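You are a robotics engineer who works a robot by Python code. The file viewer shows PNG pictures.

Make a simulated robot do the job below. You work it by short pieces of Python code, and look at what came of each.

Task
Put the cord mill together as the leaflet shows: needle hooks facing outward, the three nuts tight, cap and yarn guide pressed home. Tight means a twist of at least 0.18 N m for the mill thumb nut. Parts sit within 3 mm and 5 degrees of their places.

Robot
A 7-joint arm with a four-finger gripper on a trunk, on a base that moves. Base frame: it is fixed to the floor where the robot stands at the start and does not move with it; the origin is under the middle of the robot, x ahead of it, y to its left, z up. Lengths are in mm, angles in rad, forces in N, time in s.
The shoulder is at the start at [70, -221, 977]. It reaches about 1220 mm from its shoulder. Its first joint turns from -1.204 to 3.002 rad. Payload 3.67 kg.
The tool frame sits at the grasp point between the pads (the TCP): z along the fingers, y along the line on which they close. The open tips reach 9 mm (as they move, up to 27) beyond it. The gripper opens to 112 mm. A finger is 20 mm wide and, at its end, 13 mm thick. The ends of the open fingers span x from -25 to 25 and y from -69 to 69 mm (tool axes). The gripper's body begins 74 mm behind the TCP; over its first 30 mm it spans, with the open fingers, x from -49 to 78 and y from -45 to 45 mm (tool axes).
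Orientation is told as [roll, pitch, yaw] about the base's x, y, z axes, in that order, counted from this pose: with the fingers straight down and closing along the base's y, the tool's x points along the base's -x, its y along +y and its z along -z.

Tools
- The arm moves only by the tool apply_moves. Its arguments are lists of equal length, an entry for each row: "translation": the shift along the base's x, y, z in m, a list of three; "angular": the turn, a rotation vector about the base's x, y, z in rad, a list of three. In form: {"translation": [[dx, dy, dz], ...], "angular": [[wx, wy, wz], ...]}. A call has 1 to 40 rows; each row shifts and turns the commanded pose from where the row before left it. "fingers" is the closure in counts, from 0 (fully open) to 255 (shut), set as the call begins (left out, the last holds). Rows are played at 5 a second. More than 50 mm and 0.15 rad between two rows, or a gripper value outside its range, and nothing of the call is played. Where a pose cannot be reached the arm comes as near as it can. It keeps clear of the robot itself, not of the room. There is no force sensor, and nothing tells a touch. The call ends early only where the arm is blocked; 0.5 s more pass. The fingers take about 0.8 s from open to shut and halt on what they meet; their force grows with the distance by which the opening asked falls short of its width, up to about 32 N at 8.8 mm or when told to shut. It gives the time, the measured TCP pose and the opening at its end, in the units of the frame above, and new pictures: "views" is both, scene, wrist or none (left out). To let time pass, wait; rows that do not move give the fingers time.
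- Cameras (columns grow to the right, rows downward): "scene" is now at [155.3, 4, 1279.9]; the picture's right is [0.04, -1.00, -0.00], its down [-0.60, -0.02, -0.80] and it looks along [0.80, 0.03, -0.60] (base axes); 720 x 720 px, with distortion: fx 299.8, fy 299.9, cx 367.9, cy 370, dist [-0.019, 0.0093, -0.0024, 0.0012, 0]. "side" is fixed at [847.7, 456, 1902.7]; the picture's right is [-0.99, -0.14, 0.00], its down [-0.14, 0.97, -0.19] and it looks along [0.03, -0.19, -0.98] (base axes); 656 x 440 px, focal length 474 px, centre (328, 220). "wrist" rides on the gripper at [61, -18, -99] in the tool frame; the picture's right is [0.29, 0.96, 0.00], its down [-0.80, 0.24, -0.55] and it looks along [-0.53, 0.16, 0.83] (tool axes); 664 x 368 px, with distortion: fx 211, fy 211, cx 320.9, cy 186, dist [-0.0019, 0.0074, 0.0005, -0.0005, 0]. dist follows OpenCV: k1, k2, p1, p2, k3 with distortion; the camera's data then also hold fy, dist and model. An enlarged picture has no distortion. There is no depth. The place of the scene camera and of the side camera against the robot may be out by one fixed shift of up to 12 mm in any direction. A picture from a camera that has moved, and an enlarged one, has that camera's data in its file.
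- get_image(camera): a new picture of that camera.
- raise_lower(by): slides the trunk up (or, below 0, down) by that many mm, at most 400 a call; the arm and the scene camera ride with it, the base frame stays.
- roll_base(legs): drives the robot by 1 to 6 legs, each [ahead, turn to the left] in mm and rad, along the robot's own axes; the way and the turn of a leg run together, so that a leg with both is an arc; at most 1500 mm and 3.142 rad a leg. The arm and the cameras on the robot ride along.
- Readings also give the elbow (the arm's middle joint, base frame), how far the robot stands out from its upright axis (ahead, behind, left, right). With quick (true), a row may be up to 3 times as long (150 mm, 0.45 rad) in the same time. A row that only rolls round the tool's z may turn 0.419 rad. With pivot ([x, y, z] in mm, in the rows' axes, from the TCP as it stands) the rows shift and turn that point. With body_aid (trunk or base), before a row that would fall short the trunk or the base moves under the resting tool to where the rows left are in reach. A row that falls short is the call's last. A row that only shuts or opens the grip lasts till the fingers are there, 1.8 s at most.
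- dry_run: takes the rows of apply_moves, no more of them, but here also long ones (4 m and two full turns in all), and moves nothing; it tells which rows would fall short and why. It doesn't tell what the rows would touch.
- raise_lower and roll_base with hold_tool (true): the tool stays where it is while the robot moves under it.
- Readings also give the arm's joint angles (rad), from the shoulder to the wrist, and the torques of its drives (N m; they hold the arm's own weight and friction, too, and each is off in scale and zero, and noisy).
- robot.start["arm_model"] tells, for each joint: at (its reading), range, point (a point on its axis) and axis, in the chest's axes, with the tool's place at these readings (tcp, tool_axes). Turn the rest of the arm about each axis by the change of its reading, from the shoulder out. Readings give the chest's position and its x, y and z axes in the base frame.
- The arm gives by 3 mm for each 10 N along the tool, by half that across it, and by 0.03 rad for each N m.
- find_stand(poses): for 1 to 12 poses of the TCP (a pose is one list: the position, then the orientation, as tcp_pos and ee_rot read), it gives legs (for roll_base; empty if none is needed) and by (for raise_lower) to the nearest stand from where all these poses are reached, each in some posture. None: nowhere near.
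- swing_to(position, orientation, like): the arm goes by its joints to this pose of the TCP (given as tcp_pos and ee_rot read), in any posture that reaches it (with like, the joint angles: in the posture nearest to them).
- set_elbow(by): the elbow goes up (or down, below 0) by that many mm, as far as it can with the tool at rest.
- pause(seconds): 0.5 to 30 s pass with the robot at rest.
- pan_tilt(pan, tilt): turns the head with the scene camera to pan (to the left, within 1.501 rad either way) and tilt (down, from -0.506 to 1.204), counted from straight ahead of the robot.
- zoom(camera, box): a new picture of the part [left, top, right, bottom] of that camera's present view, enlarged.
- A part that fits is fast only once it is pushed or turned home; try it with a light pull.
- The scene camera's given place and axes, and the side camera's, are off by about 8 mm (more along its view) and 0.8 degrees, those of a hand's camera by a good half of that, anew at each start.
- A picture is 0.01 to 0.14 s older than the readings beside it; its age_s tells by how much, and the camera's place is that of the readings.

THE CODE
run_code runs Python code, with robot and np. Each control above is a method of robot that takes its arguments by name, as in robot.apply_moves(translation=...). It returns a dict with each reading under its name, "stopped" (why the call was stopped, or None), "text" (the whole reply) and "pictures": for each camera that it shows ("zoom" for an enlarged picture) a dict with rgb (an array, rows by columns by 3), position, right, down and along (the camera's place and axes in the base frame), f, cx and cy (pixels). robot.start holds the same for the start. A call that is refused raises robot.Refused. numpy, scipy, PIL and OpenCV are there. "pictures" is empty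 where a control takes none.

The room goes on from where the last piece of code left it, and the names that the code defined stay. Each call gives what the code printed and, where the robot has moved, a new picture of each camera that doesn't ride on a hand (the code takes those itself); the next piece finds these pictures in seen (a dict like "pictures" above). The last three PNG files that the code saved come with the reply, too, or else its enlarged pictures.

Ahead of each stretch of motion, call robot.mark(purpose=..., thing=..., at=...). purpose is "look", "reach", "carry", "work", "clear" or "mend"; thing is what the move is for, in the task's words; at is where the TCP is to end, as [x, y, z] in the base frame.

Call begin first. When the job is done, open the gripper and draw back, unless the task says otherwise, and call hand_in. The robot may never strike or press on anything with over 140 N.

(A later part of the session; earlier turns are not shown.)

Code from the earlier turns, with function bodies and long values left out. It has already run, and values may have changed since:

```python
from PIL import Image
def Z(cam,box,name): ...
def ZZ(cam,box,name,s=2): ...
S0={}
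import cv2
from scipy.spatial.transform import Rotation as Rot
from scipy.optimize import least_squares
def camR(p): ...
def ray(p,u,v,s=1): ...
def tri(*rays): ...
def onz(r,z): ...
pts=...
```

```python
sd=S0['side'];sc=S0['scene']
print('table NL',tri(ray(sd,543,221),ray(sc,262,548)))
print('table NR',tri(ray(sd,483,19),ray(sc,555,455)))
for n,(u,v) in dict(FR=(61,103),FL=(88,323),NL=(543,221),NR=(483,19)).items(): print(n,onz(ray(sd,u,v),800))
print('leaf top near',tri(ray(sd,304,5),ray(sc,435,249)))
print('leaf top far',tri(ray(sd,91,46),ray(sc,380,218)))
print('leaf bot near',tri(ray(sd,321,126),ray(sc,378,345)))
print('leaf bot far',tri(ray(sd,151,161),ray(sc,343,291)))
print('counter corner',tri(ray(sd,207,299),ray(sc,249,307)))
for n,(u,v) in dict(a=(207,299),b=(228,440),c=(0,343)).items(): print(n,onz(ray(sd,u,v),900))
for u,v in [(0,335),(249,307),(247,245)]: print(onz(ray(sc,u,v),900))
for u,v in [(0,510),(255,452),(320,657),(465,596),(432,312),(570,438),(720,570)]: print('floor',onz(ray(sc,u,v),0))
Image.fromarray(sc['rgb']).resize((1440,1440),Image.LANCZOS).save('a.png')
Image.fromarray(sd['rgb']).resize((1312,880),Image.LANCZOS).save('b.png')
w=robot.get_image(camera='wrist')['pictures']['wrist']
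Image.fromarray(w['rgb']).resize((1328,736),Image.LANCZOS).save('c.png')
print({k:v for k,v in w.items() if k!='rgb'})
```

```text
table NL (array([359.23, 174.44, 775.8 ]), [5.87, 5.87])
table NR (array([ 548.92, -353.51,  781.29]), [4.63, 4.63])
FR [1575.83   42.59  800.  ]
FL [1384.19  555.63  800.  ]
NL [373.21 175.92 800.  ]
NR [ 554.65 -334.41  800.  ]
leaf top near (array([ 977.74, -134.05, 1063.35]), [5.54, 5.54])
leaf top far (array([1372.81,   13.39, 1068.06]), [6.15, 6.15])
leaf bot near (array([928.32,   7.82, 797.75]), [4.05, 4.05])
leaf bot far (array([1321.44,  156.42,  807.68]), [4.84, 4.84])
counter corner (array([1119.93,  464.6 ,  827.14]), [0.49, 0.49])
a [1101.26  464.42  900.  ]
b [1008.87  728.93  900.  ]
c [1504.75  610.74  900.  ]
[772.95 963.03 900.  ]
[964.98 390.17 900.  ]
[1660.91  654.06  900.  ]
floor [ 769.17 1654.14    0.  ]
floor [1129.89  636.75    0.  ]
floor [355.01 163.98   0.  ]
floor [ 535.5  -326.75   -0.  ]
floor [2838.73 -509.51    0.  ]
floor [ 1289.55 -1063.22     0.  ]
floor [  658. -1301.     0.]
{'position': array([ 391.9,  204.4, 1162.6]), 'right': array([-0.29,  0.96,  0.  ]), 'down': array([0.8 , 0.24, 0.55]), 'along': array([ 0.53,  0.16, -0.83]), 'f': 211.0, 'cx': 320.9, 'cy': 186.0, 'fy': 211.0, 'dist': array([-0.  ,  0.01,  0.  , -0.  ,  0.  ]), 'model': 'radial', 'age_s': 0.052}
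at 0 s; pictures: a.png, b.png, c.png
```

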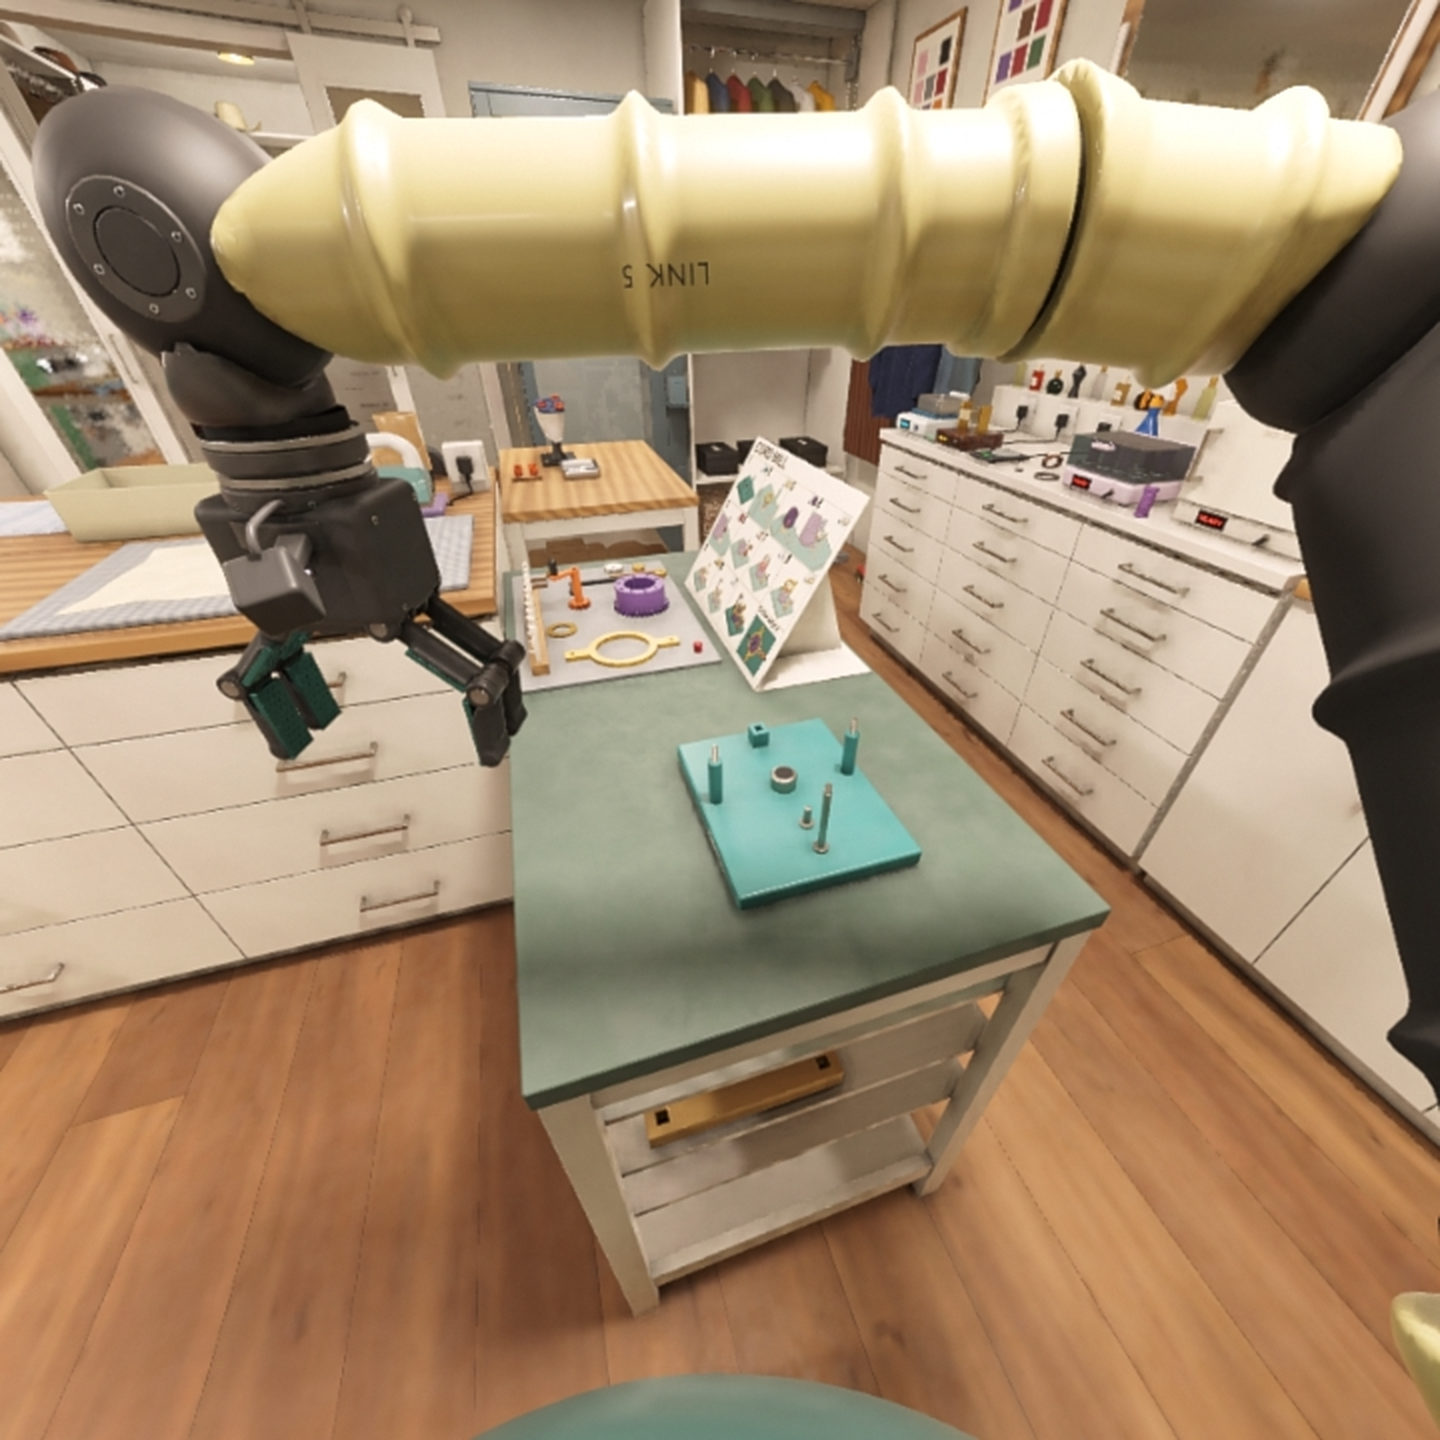

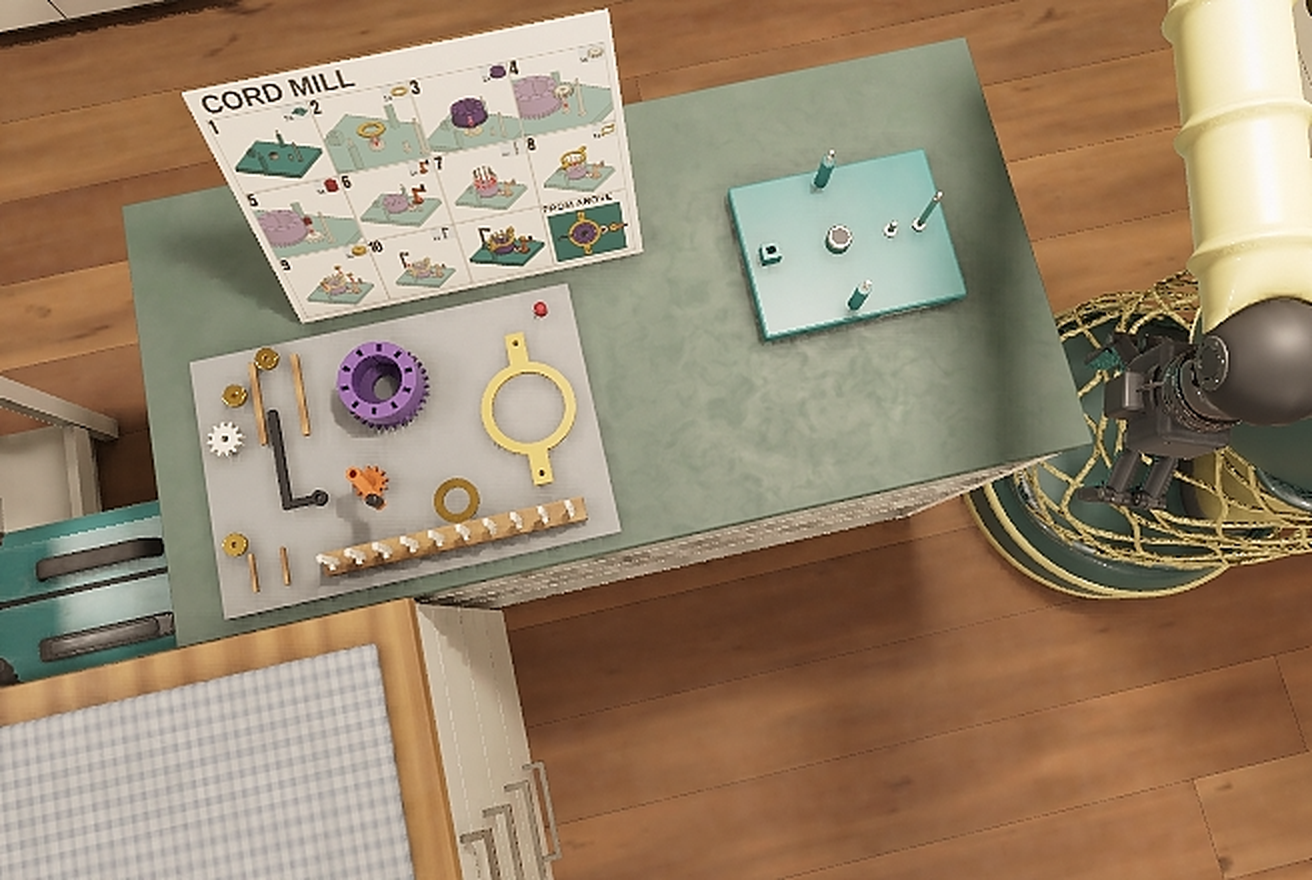

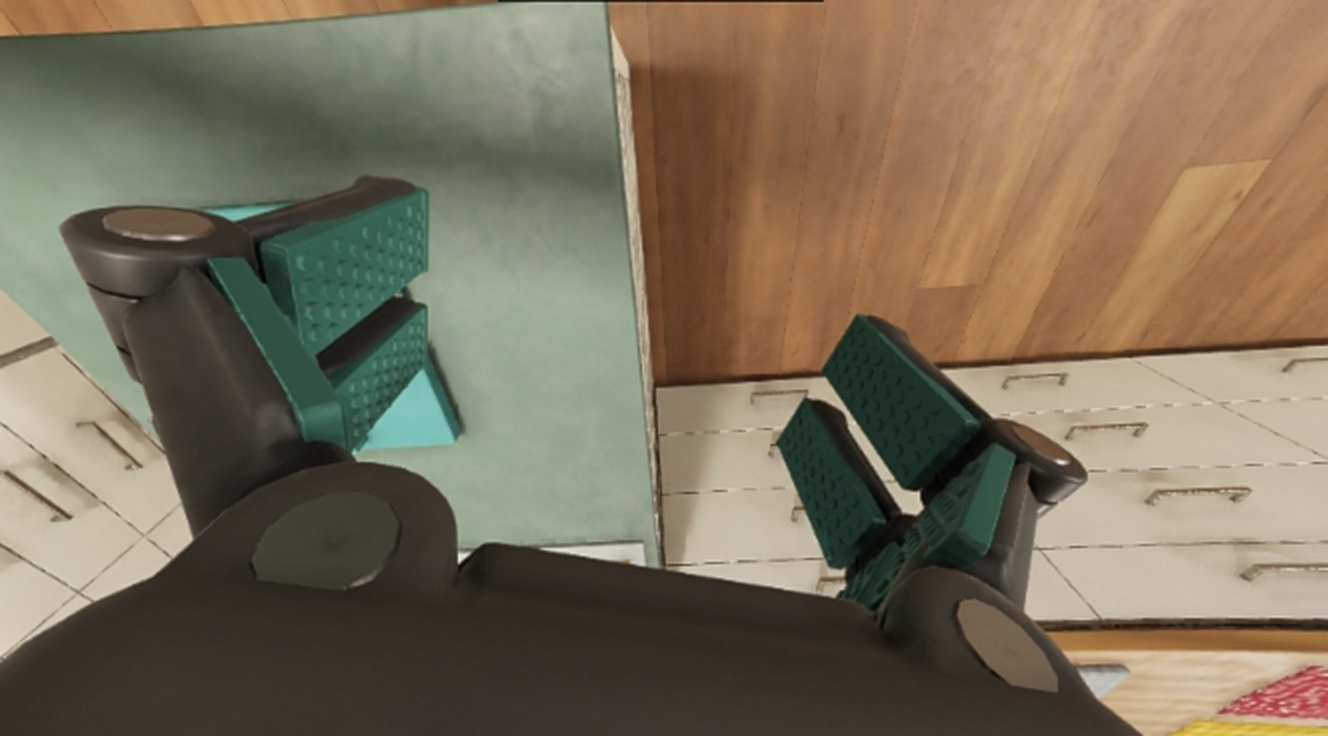

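```python
import time
AM=robot.start['arm_model']
Q0=np.array(AM['at']);PT=np.array(AM['point']);AX=np.array(AM['axis']);AX/=np.linalg.norm(AX,axis=1)[:,None];RG=np.array(AM['range'])
T0=np.eye(4);T0[:3,:3]=Rot.from_matrix(np.array(AM['tool_axes']).T).as_matrix();T0[:3,3]=AM['tcp']
def fk(q,all=False):
    T=np.eye(4);P=[]
    for i in range(7):
        P.append(T[:3,:3]@PT[i]+T[:3,3])
        R=Rot.from_rotvec(AX[i]*(q[i]-Q0[i])).as_matrix();M=np.eye(4);M[:3,:3]=R;M[:3,3]=PT[i]-R@PT[i];T=T@M
    return (T@T0,np.array(P)) if all else T@T0
RD=np.diag([-1.,1,-1])
def rpy2R(e): return Rot.from_euler('xyz',e).as_matrix()@RD
def R2rpy(R): return Rot.from_matrix(R@RD).as_euler('xyz')
TH=0.3575
UV=np.array([[np.cos(TH),np.sin(TH),0],[-np.sin(TH),np.cos(TH),0],[0,0,1]])
def uv(X): return UV@np.array(X,float)
def xy(U): return UV.T@np.array(U,float)
for k,v in pts.items():
    print(k,uv(tri(*[ray(S0[a],u,w,s) for a,u,w,s in v])[0]))
for n,(u,v) in dict(FR=(61,103),FL=(88,323),NL=(543,221),NR=(483,19)).items(): print(n,uv(onz(ray(sd,u,v),797)))
for z in (830,860):
  print([uv(onz(ray(sd,u,v),z)) for u,v in [(207,299),(228,440),(0,343)]])
  print([uv(onz(ray(sc,u,v),z)) for u,v in [(0,335),(249,307),(40,270),(110,265),(200,255)]])
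def ik(X,R,chest,head,q0,w=0.5):
    Rc=Rot.from_euler('z',head).as_matrix()
    Xl=Rc.T@(np.array(X)-chest);Rl=Rc.T@R
    def f(q):
        T=fk(q);return np.r_[T[:3,3]-Xl,300*Rot.from_matrix(T[:3,:3]@Rl.T).as_rotvec(),w*(q-q0)]
    s=least_squares(f,np.clip(q0,RG[:,0]+.02,RG[:,1]-.02),bounds=(RG[:,0]+.01,RG[:,1]-.01))
    return s.x,np.linalg.norm(s.fun[:6]),Rc@fk(s.x,True)[1][3]+chest
for hd in (-0.6,-0.9,-1.2):
  for zc in (977,1130):
    ch=xy([850,365,zc]);print('head',hd,'z',zc)
    for n,U in dict(hub=(639,-269,900),n0=(1020,-16,900),n9=(1290,-16,900),cap=(1008,-265,830),idler=(1398,-188,830),nut2=(1338,-274,830)).items():
        q,e,el=ik(xy(U),rpy2R([0,0,TH-np.pi/2]),ch,TH+hd,np.array([1.5,.6,1.2,1.4,1.5,1.3,0]))
        print('  ',n,q,round(e,1),uv(el))
```

```text
postL [ 639.4  -187.18  892.25]
postR [ 638.52 -350.88  891.48]
axle [ 535.59 -269.81  901.11]
pin [ 572.41 -269.96  837.03]
hub [ 638.98 -269.24  833.13]
sock [ 725.29 -268.49  838.69]
cap [1008.51 -265.33  820.16]
ringR [1046.04 -229.43  813.59]
ringL [1045.77  -67.23  814.73]
washer [1148.88  -57.96  811.04]
cyl [1205.37 -209.3   853.6 ]
idler [1397.8  -187.58  819.65]
nut1 [1380.01 -237.13  820.91]
nut2 [1337.44 -274.18  819.83]
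crank [1241.11  -99.92  881.87]
n0 [1019.47  -16.32  883.19]
n9 [1289.21  -16.01  885.72]
FR [1492.56 -513.29  797.  ]
FL [1492.57   35.87  797.  ]
NL [409.69  33.93 797.  ]
NR [ 401.06 -509.09  797.  ]
[array([1210.93,   44.04,  830.  ]), array([1217.37,  343.71,  830.  ]), array([1670.08,   39.63,  830.  ])]
[array([1229.52,  757.38,  830.  ]), array([1205.15,   42.27,  830.  ]), array([1922.25,  959.27,  830.  ]), array([1912.42,  679.44,  830.  ]), array([1956.28,  283.18,  830.  ])]
[array([1203.74,   46.46,  860.  ]), array([1210.  ,  337.75,  860.  ]), array([1650.05,   42.17,  860.  ])]
[array([1157.33,  703.5 ,  860.  ]), array([1134.59,   36.08,  860.  ]), array([1803.86,  891.93,  860.  ]), array([1794.69,  630.76,  860.  ]), array([1835.63,  260.93,  860.  ])]
head -0.6 z 977
   hub [ 1.79  2.32  1.86  2.34  1.78  2.   -2.12] 0.0 [288.37 -11.08 915.89]
   n0 [ 1.9   1.14  1.69  2.5   2.09  1.72 -0.76] 54.5 [ 717.79 -367.26 1062.34]
   n9 [ 1.86  0.71  1.56  2.13  1.85  1.61 -0.75] 0.0 [ 936.23 -341.36 1093.89]
   cap [ 1.81  1.54  1.5   2.31  1.7   1.69 -1.39] 0.0 [ 533.44 -314.83  987.76]
   idler [ 1.77  0.71  1.45  1.74  1.72  1.55 -1.16] 0.0 [ 943.54 -346.79 1054.91]
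   nut2 [ 1.78  0.87  1.43  1.75  1.71  1.57 -1.3 ] 0.0 [ 865.62 -366.75 1048.57]
head -0.6 z 1130
   hub [ 1.49  2.42  1.57  2.39  1.57  1.49 -2.2 ] 0.0 [ 272.42   40.51 1160.89]
   n0 [ 1.25  1.12  1.89  2.5   1.66  1.73 -0.8 ] 79.9 [ 729.93 -370.9  1059.7 ]
   n9 [ 1.73  0.71  1.37  2.17  1.62  1.42 -0.72] 0.0 [ 948.03 -347.71 1190.82]
   cap [ 1.64  1.53  1.31  2.31  1.44  1.43 -1.39] 0.0 [ 534.86 -315.69 1124.47]
   idler [ 1.64  0.7   1.32  1.74  1.59  1.36 -1.15] 0.0 [ 955.39 -348.44 1152.09]
   nut2 [ 1.66  0.86  1.3   1.75  1.59  1.36 -1.29] 0.0 [ 876.94 -369.32 1151.97]
head -0.9 z 977
   hub [ 1.89  1.88  1.68  2.31  1.78  1.94 -2.  ] 0.0 [249.8  -49.59 942.29]
   n0 [ 1.87  0.84  1.68  2.5   1.96  1.61 -0.79] 1.9 [ 659.08 -332.15 1091.64]
   n9 [ 1.81  0.36  1.61  1.96  1.83  1.6  -0.86] 0.0 [ 902.12 -300.28 1098.96]
   cap [ 1.81  1.11  1.45  2.18  1.72  1.59 -1.41] 0.0 [ 528.78 -308.49 1037.01]
   idler [ 1.73  0.32  1.5   1.53  1.72  1.55 -1.26] 0.0 [ 929.42 -298.36 1054.39]
   nut2 [ 1.74  0.46  1.48  1.55  1.72  1.56 -1.39] 0.0 [ 859.19 -323.9  1052.89]
head -0.9 z 1130
   hub [ 1.6   1.95  1.53  2.36  1.55  1.57 -2.06] 0.0 [ 232.36  -11.37 1123.51]
   n0 [ 1.34  0.8   1.78  2.5   1.56  1.74 -0.78] 24.5 [ 683.39 -340.88 1048.88]
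   n9 [ 1.7   0.36  1.42  2.01  1.63  1.43 -0.84] 0.0 [ 913.03 -308.15 1187.18]
   cap [ 1.71  1.09  1.24  2.18  1.5   1.36 -1.38] 0.0 [ 540.64 -316.08 1155.02]
   idler [ 1.6   0.31  1.37  1.53  1.61  1.38 -1.25] 0.0 [ 938.31 -300.57 1139.66]
   nut2 [ 1.61  0.45  1.36  1.55  1.61  1.38 -1.38] 0.0 [ 868.2  -326.91 1142.28]
head -1.2 z 977
   hub [ 1.88  1.45  1.57  2.22  1.79  1.79 -1.98] 0.0 [ 224.97  -51.69 1007.09]
   n0 [ 1.83  0.52  1.7   2.37  1.91  1.59 -0.91] 0.0 [ 620.66 -284.15 1101.67]
   n9 [ 1.79  0.04  1.65  1.8   1.81  1.61 -1.  ] 0.0 [ 868.53 -247.18 1095.21]
   cap [ 1.77  0.71  1.49  2.02  1.73  1.55 -1.47] 0.0 [ 526.73 -275.56 1055.78]
   idler [ 1.71 -0.06  1.54  1.31  1.72  1.57 -1.4 ] 0.0 [ 918.66 -232.45 1047.63]
   nut2 [ 1.71  0.07  1.52  1.32  1.71  1.57 -1.52] 0.0 [ 856.77 -261.45 1047.56]
head -1.2 z 1130
   hub [ 1.73  1.49  1.39  2.27  1.56  1.54 -1.99] 0.0 [ 216.42  -38.87 1135.63]
   n0 [ 1.73  0.5   1.4   2.42  1.59  1.41 -0.86] 0.0 [ 636.02 -296.01 1198.48]
   n9 [ 1.67  0.03  1.47  1.84  1.64  1.45 -0.97] 0.0 [ 876.46 -256.27 1176.46]
   cap [ 1.67  0.69  1.29  2.01  1.55  1.34 -1.45] 0.0 [ 539.9  -284.3  1162.22]
   idler [ 1.57 -0.07  1.41  1.31  1.61  1.41 -1.4 ] 0.0 [ 924.48 -234.66 1124.68]
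   nut2 [ 1.58  0.06  1.4   1.32  1.62  1.41 -1.51] 0.0 [ 862.7  -264.25 1127.29]
at 0 s; pictures: none, as the robot has not moved
```

```python
import pickle
S0['c3']=robot.zoom(camera='scene',box=[335,350,455,470])['pictures']['zoom']
S0['s6']=robot.zoom(camera='side',box=[372,72,482,146])['pictures']['zoom']
S0['s7']=robot.zoom(camera='side',box=[372,100,482,174])['pictures']['zoom']
S0['s8']=robot.zoom(camera='side',box=[135,160,245,234])['pictures']['zoom']
S0['w']=w
pickle.dump(S0,open('S0.pkl','wb'))
robot.mark(purpose='reach',thing='washer',at=[1090,590,1235])
r=robot.roll_base(legs=[[0,1.85],[880,-1.49],[250,-1.0]])
print(r['text'])
r=robot.raise_lower(by=175)
print(r['text'])
print(uv([*r['robot x, y, heading'][:2],0]),r['robot x, y, heading'][2]-TH)
```

```text
time_s: 11.9
tcp_pos: [1100.6, 554.8, 1062.4]
ee_rot: [0.001, 0.0, -0.678]
grip_width: 112.0
joint angles: [2.18, 0.14, 1.635, 1.852, 2.19, 1.539, -1.419]
joint torques: [37.96, 6.35, 21.63, -7.75, 0.08, -0.12, 0.25]
elbow: [832.7, 156.3, 1279.1]
trunk travel left (down, up): [-425.0, 415.0]
robot x, y, heading: [609.4, 665.7, -0.678]
stands out: [583.0, 280.0, 300.0, 327.0]
chest position: [608.6, 665.9, 976.9]
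chest axes: [[0.7786, -0.6276, 0.0], [0.6276, 0.7786, 0.0001], [0.0, -0.0001, 1.0]]
head pan, tilt: [0.04, 0.639]
cut short: leg 2
time_s: 14.6
tcp_pos: [1100.1, 553.2, 1236.3]
ee_rot: [0.0, -0.001, -0.681]
grip_width: 112.0
joint angles: [2.18, 0.14, 1.637, 1.85, 2.192, 1.543, -1.419]
joint torques: [39.04, 7.61, 20.73, -7.86, 0.1, -0.09, 0.09]
elbow: [833.1, 155.0, 1450.8]
trunk travel left (down, up): [-600.0, 240.0]
robot x, y, heading: [609.3, 665.8, -0.678]
stands out: [583.0, 280.0, 300.0, 328.0]
chest position: [609.5, 665.5, 1150.0]
chest axes: [[0.778, -0.6283, -0.0004], [0.6283, 0.778, 0.0003], [0.0001, -0.0005, 1.0]]
head pan, tilt: [0.04, 0.639]
[803.76 410.49   0.  ] -1.0355
at 15 s; pictures: scene, side, 020_zoom.png, 021_zoom.png, 022_zoom.png
```

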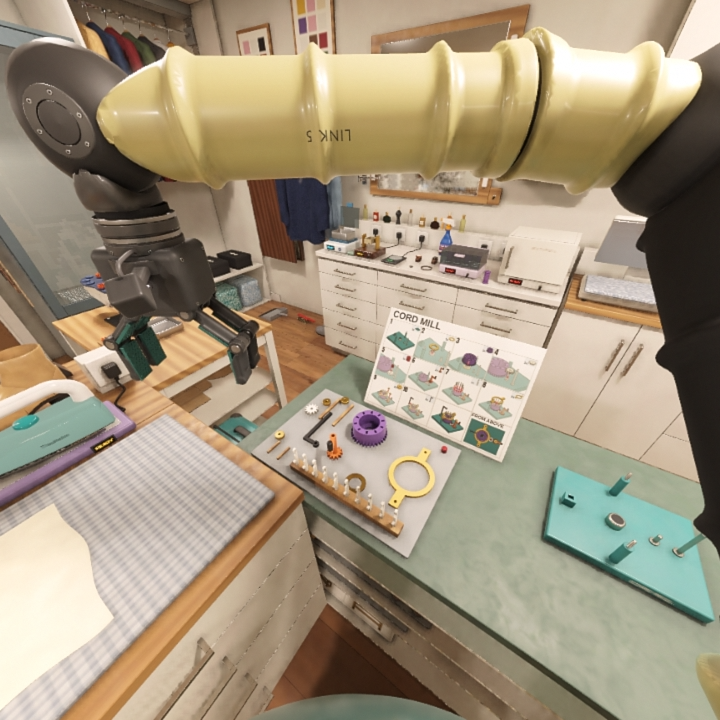

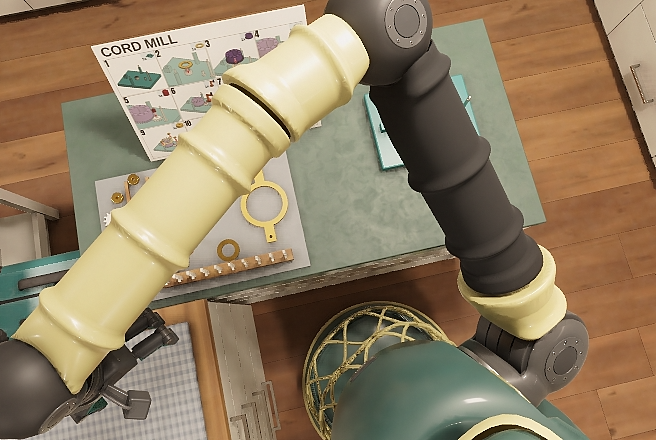

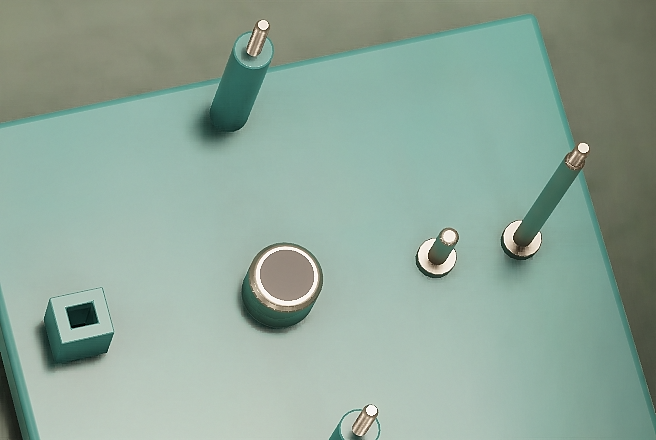

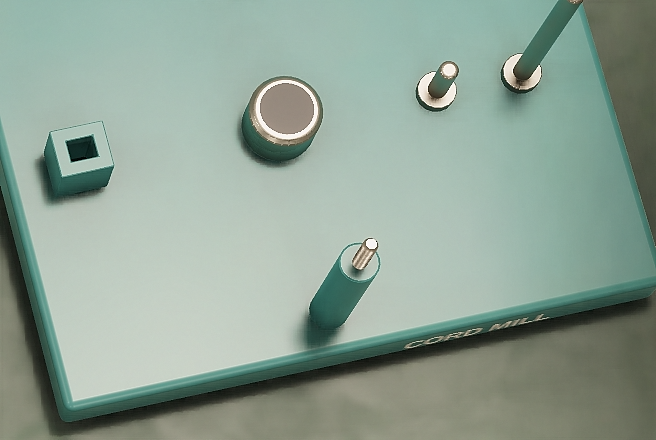

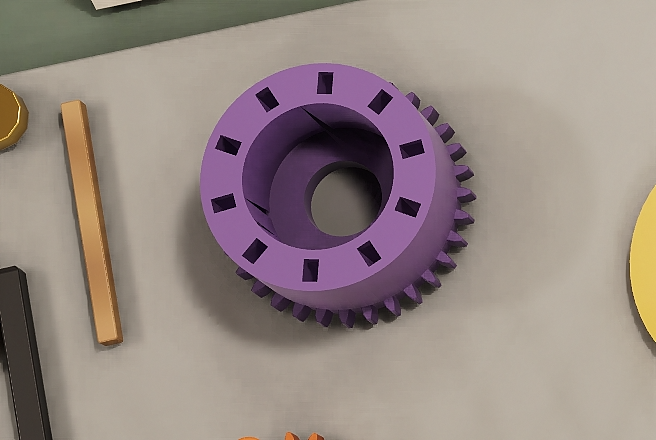

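```python
print(r['stopped'])
robot.mark(purpose='look',thing='parts and base plate',at=[1100,553,1236])
r=robot.pan_tilt(pan=-0.32,tilt=0.80)
print(r['text'])
sc=r['pictures']['scene'];S1={'scene':sc}
def proj(p,X):
    X=np.atleast_2d(np.array(X,float));c=(X-np.array(p['position']))@camR(p).T
    x,y=c[:,0]/c[:,2],c[:,1]/c[:,2]
    if p.get('dist') is not None:
        k1,k2,p1,p2,k3=p['dist'];r2=x*x+y*y;g=1+k1*r2+k2*r2*r2+k3*r2**3
        x,y=x*g+2*p1*x*y+p2*(r2+2*x*x),y*g+p1*(r2+2*y*y)+2*p2*x*y
    return np.c_[p['cx']+p['f']*x,p['cy']+p.get('fy',p['f'])*y]
def save(p,name,s=1.5):
    im=Image.fromarray(p['rgb']);im.resize((int(im.width*s),int(im.height*s)),Image.LANCZOS).save(name)
def zat(cam,U,half=60,full=None):
    full=full or robot.get_image(camera=cam)['pictures'][cam]
    H,W=full['rgb'].shape[:2]
    c=proj(full,xy(U))[0];hw=half;hh=half*H/W
    l=min(max(c[0]-hw,0),W-2*hw);t=min(max(c[1]-hh,0),H-2*hh)
    return robot.zoom(camera=cam,box=[int(round(l)),int(round(t)),int(round(l)+2*hw),int(round(t)+round(2*hh))])['pictures']['zoom']
S1['a']=zat('scene',(1300,-150,830),60,sc);save(S1['a'],'a.png')
S1['b']=zat('scene',(1090,-130,830),60,sc);save(S1['b'],'b.png')
S1['c']=zat('scene',(630,-269,850),60,sc);save(S1['c'],'c.png')
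```

```text
None
time_s: 15.8
tcp_pos: [1100.1, 553.6, 1236.7]
ee_rot: [0.0, -0.001, -0.681]
grip_width: 112.0
joint angles: [2.182, 0.14, 1.637, 1.85, 2.192, 1.543, -1.419]
joint torques: [38.15, 6.13, 22.4, -7.52, -0.06, 0.0, 0.24]
elbow: [832.3, 156.0, 1448.9]
trunk travel left (down, up): [-600.0, 240.0]
robot x, y, heading: [609.3, 665.8, -0.678]
stands out: [582.0, 280.0, 300.0, 328.0]
chest position: [609.4, 665.7, 1150.1]
chest axes: [[0.778, -0.6283, -0.0002], [0.6283, 0.778, 0.0002], [0.0, -0.0002, 1.0]]
head pan, tilt: [-0.319, 0.798]
at 16 s; pictures: scene, side, a.png, b.png, c.png
```

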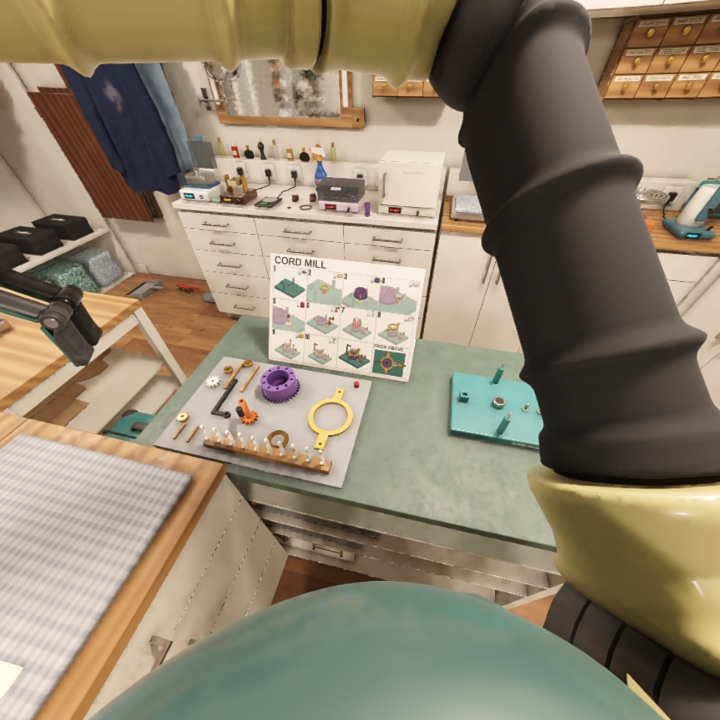

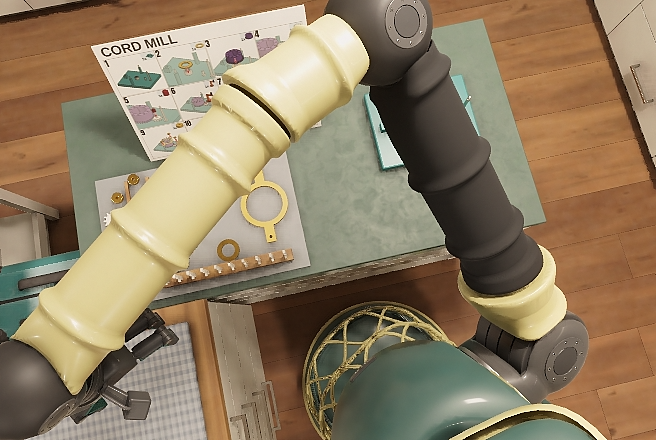

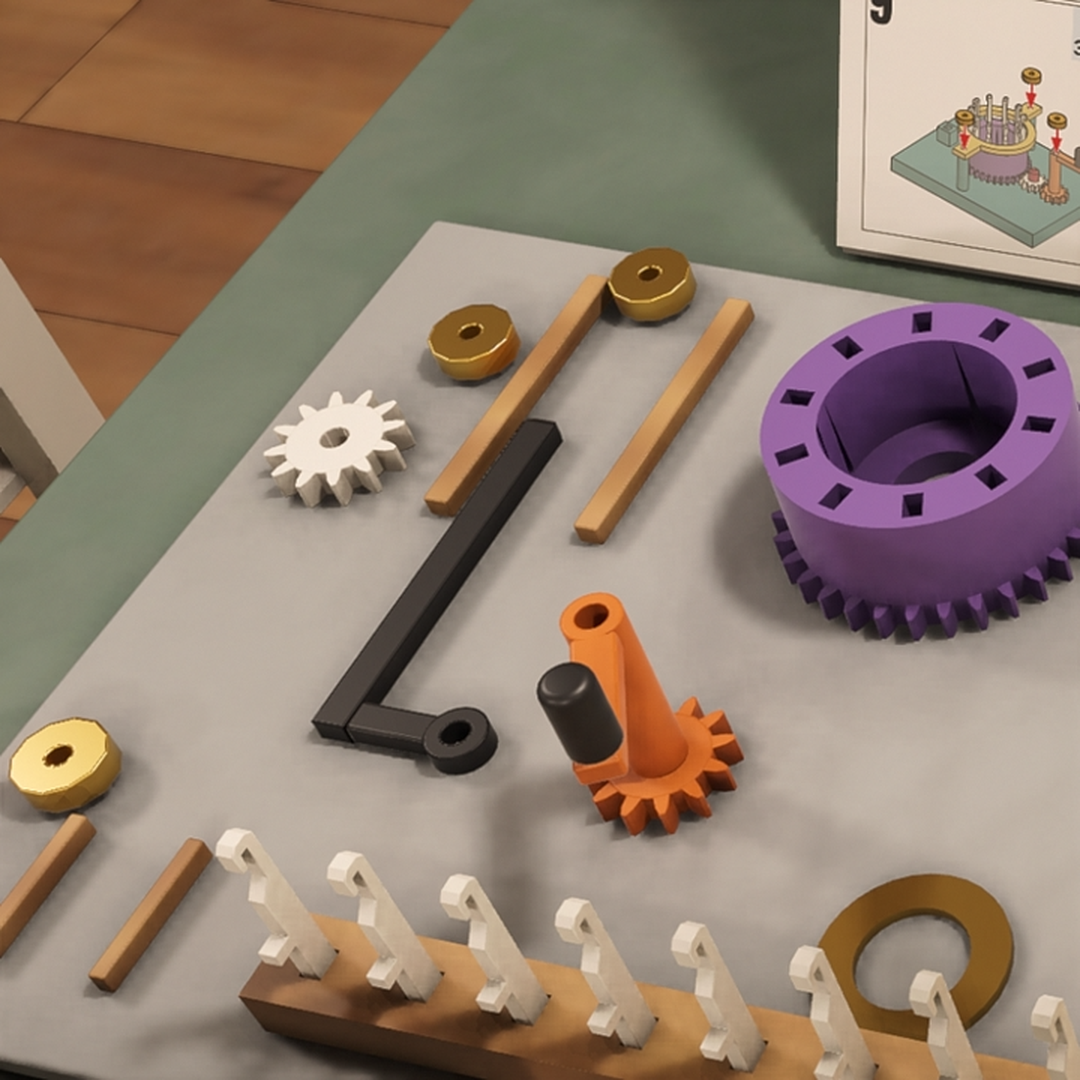

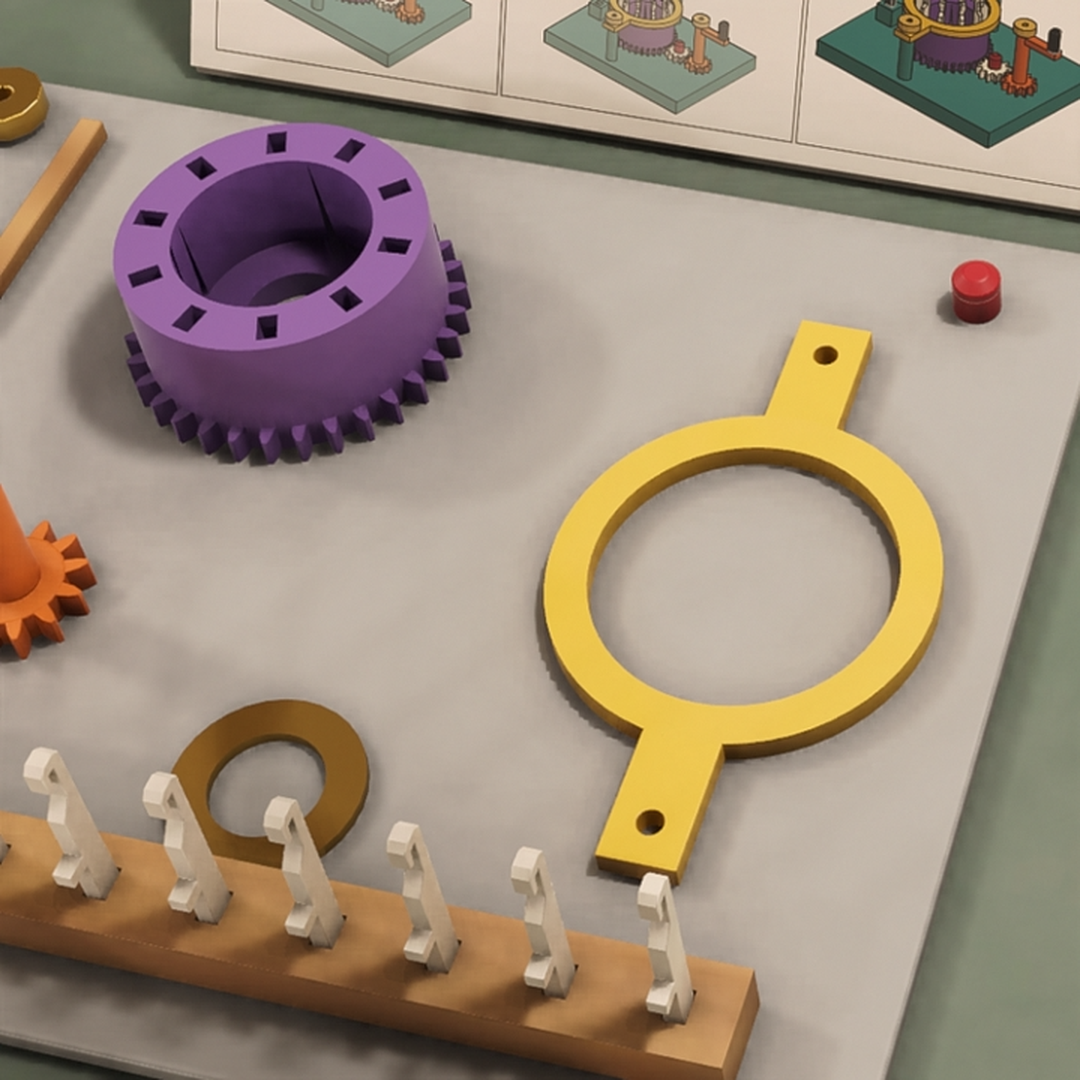

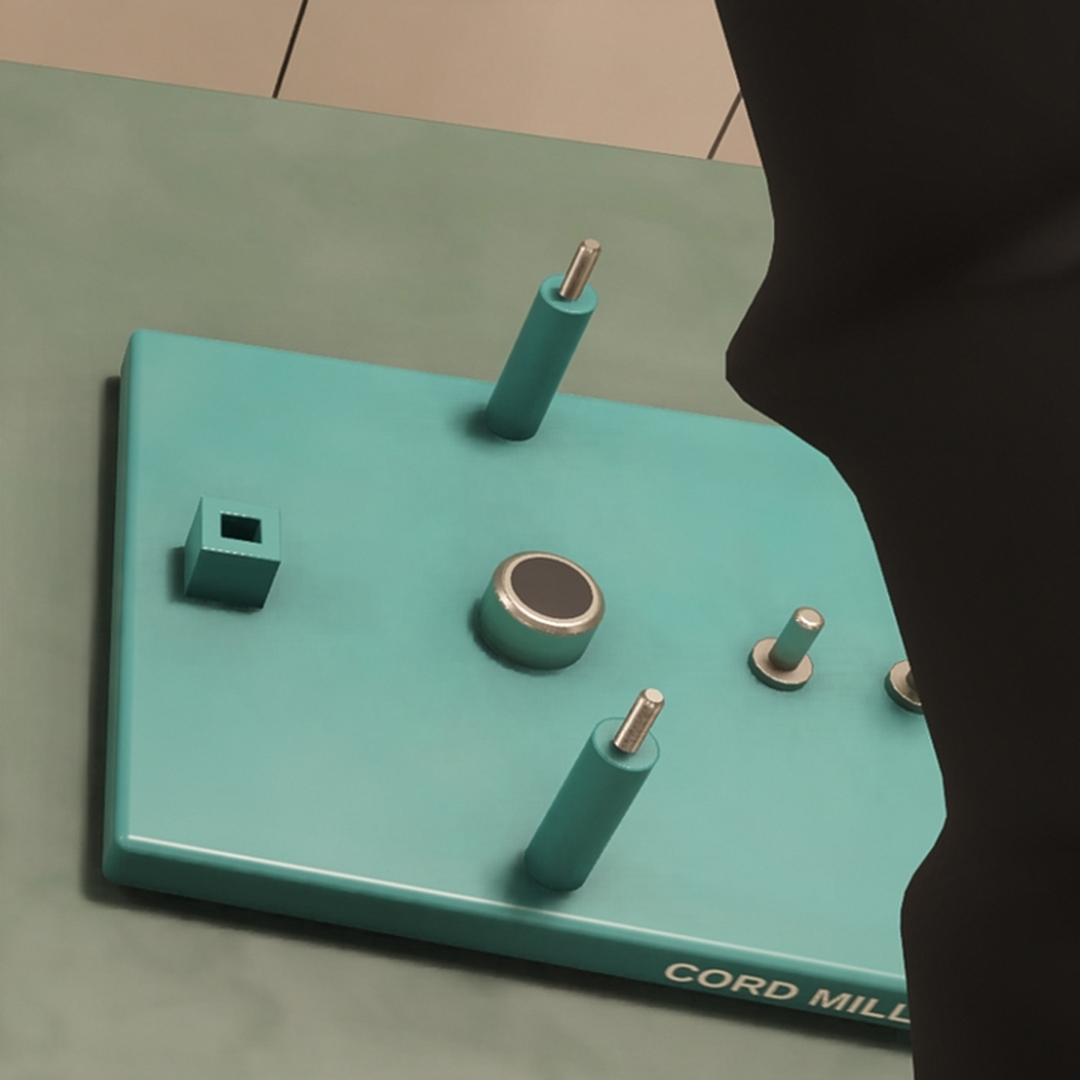

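```python
p=robot.zoom(camera='scene',box=[335,310,415,390])['pictures']['zoom'];save(p,'a.png')
S1['d']=zat('scene',(1155,-16,850),70,sc);save(S1['d'],'b.png')
obs={k:[(S0[a],{'s':'side','c':'sc0'}[a[0]],u,w_,s) for a,u,w_,s in v] for k,v in pts.items() if k not in('n0','n9')}
def add(k,p,g,u,v,s): obs.setdefault(k,[]).append((p,g,u,v,s))
for k,(a,u,v) in dict(postL=('c',653,695),postR=('c',591,244),pin=('c',810,617),hub=('c',551,587),sock=('c',240,528),cap=('b',977,272),ringR=('b',825,354),ringL=('b',650,822),washer=('b',267,784),cyl=('b',271,234),idler=('a',334,437),nut1=('a',470,331),nut2=('a',650,273),crank=('a',592,617)).items(): add(k,S1[a],'sc1',u,v,1.5)
add('nut3',S1['a'],'sc1',58,755,1.5);add('nut3',S0['s2'],'side',263,479,2)
add('eye',S1['a'],'sc1',456,733,1.5);add('eye',S0['s2'],'side',766,200,2)
add('knob',S1['a'],'sc1',564,682,1.5);add('knob',S0['s2'],'side',1081,211,2);add('knob',S0['c2'],'sc0',233,274,1.5)
add('trayFR',S1['a'],'sc1',436,221,1.5);add('trayFR',S0['s1'],'side',1,191,2);add('trayFR',S0['c2'],'sc0',721,275,1.5)
add('tabR1',S1['b'],'sc1',872,331,1.5);add('tabR1',S0['s4'],'side',790,251,2);add('tabR1',S0['c2'],'sc0',810,636,1.5)
add('tabL1',S1['b'],'sc1',678,873,1.5);add('tabL1',S0['s3'],'side',971,222,2);add('tabL1',S0['c2'],'sc0',297,711,1.5)
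add('rackA',S1['b'],'sc1',753,969,1.5);add('rackA',S0['s3'],'side',1146,312,2);add('rackA',S0['c2'],'sc0',221,739,1.5)
add('rackB',S1['a'],'sc1',240,996,1.5);add('rackB',S0['s2'],'side',808,666,2)
add('guideT',S1['a'],'sc1',312,722,1.5);add('guideT',S0['s2'],'side',553,271,2)
def adj(p,d):
    q=dict(p);R=Rot.from_rotvec(d[3:]).as_matrix()
    q['position']=np.array(p['position'])+d[:3]
    for k in('right','down','along'): q[k]=R@np.array(p[k])
    return q
def BA(obs,groups,pri):
    keys=list(obs);X0=np.array([tri(*[ray(p,u,v,s) for p,g,u,v,s in obs[k]])[0] for k in keys])
    def f(x):
        D={g:x[6*i:6*i+6] for i,g in enumerate(groups)};X=x[6*len(groups):].reshape(-1,3);res=[]
        for k,Xk in zip(keys,X):
            for p,g,u,v,s in obs[k]:
                res+=list((proj(adj(p,D[g]),Xk)[0]-((np.array([u,v])+.5)/s-.5))/0.6)
        for g in groups: res+=list(D[g]/np.array(pri[g]))
        return np.array(res)
    s=least_squares(f,np.r_[np.zeros(6*len(groups)),X0.ravel()],loss='soft_l1',x_scale='jac')
    return {g:s.x[6*i:6*i+6] for i,g in enumerate(groups)},dict(zip(keys,s.x[6*len(groups):].reshape(-1,3))),s
pr=[7,7,7,.01,.01,.01]
D,XP,s=BA(obs,['side','sc0','sc1'],dict(side=pr,sc0=pr,sc1=pr))
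print(np.std(s.fun),np.abs(s.fun).max())
for g in D: print(g,D[g][:3],D[g][3:]*1000)
for k in XP: print(k,uv(XP[k]))
```

```text
0.5410015811895124 1.9479247360972352
side [-3.91  1.56  8.04] [-0.37  7.43 -2.56]
sc0 [ 0.57  4.23 -2.38] [-2.2  -0.18  4.07]
sc1 [ 3.12 -7.58 -3.36] [1.35 1.78 2.37]
postL [ 628.21 -180.02  900.96]
postR [ 628.18 -341.13  901.05]
axle [ 525.45 -260.58  912.17]
pin [ 561.74 -260.58  849.16]
hub [ 628.15 -260.55  843.76]
sock [ 714.02 -260.24  847.65]
cap [ 996.69 -257.92  826.17]
ringR [1034.48 -222.49  819.02]
ringL [1034.68  -61.68  818.73]
washer [1137.88  -52.6   814.55]
cyl [1194.54 -202.53  856.51]
idler [1386.54 -181.05  822.51]
nut1 [1368.39 -230.13  824.34]
nut2 [1325.47 -267.01  823.93]
crank [1230.96  -94.11  883.52]
nut3 [1392.19  -56.45  824.19]
eye [1291.67  -89.71  819.5 ]
knob [1209.22  -57.15  909.6 ]
trayFR [1418.82 -286.01  811.48]
tabR1 [1023.47 -234.36  818.74]
tabL1 [1023.72  -49.62  818.16]
rackA [994.14 -23.55 827.84]
rackB [1294.56    2.02  829.1 ]
guideT [1334.46  -85.18  818.18]
at 16 s; pictures: a.png, b.png
```

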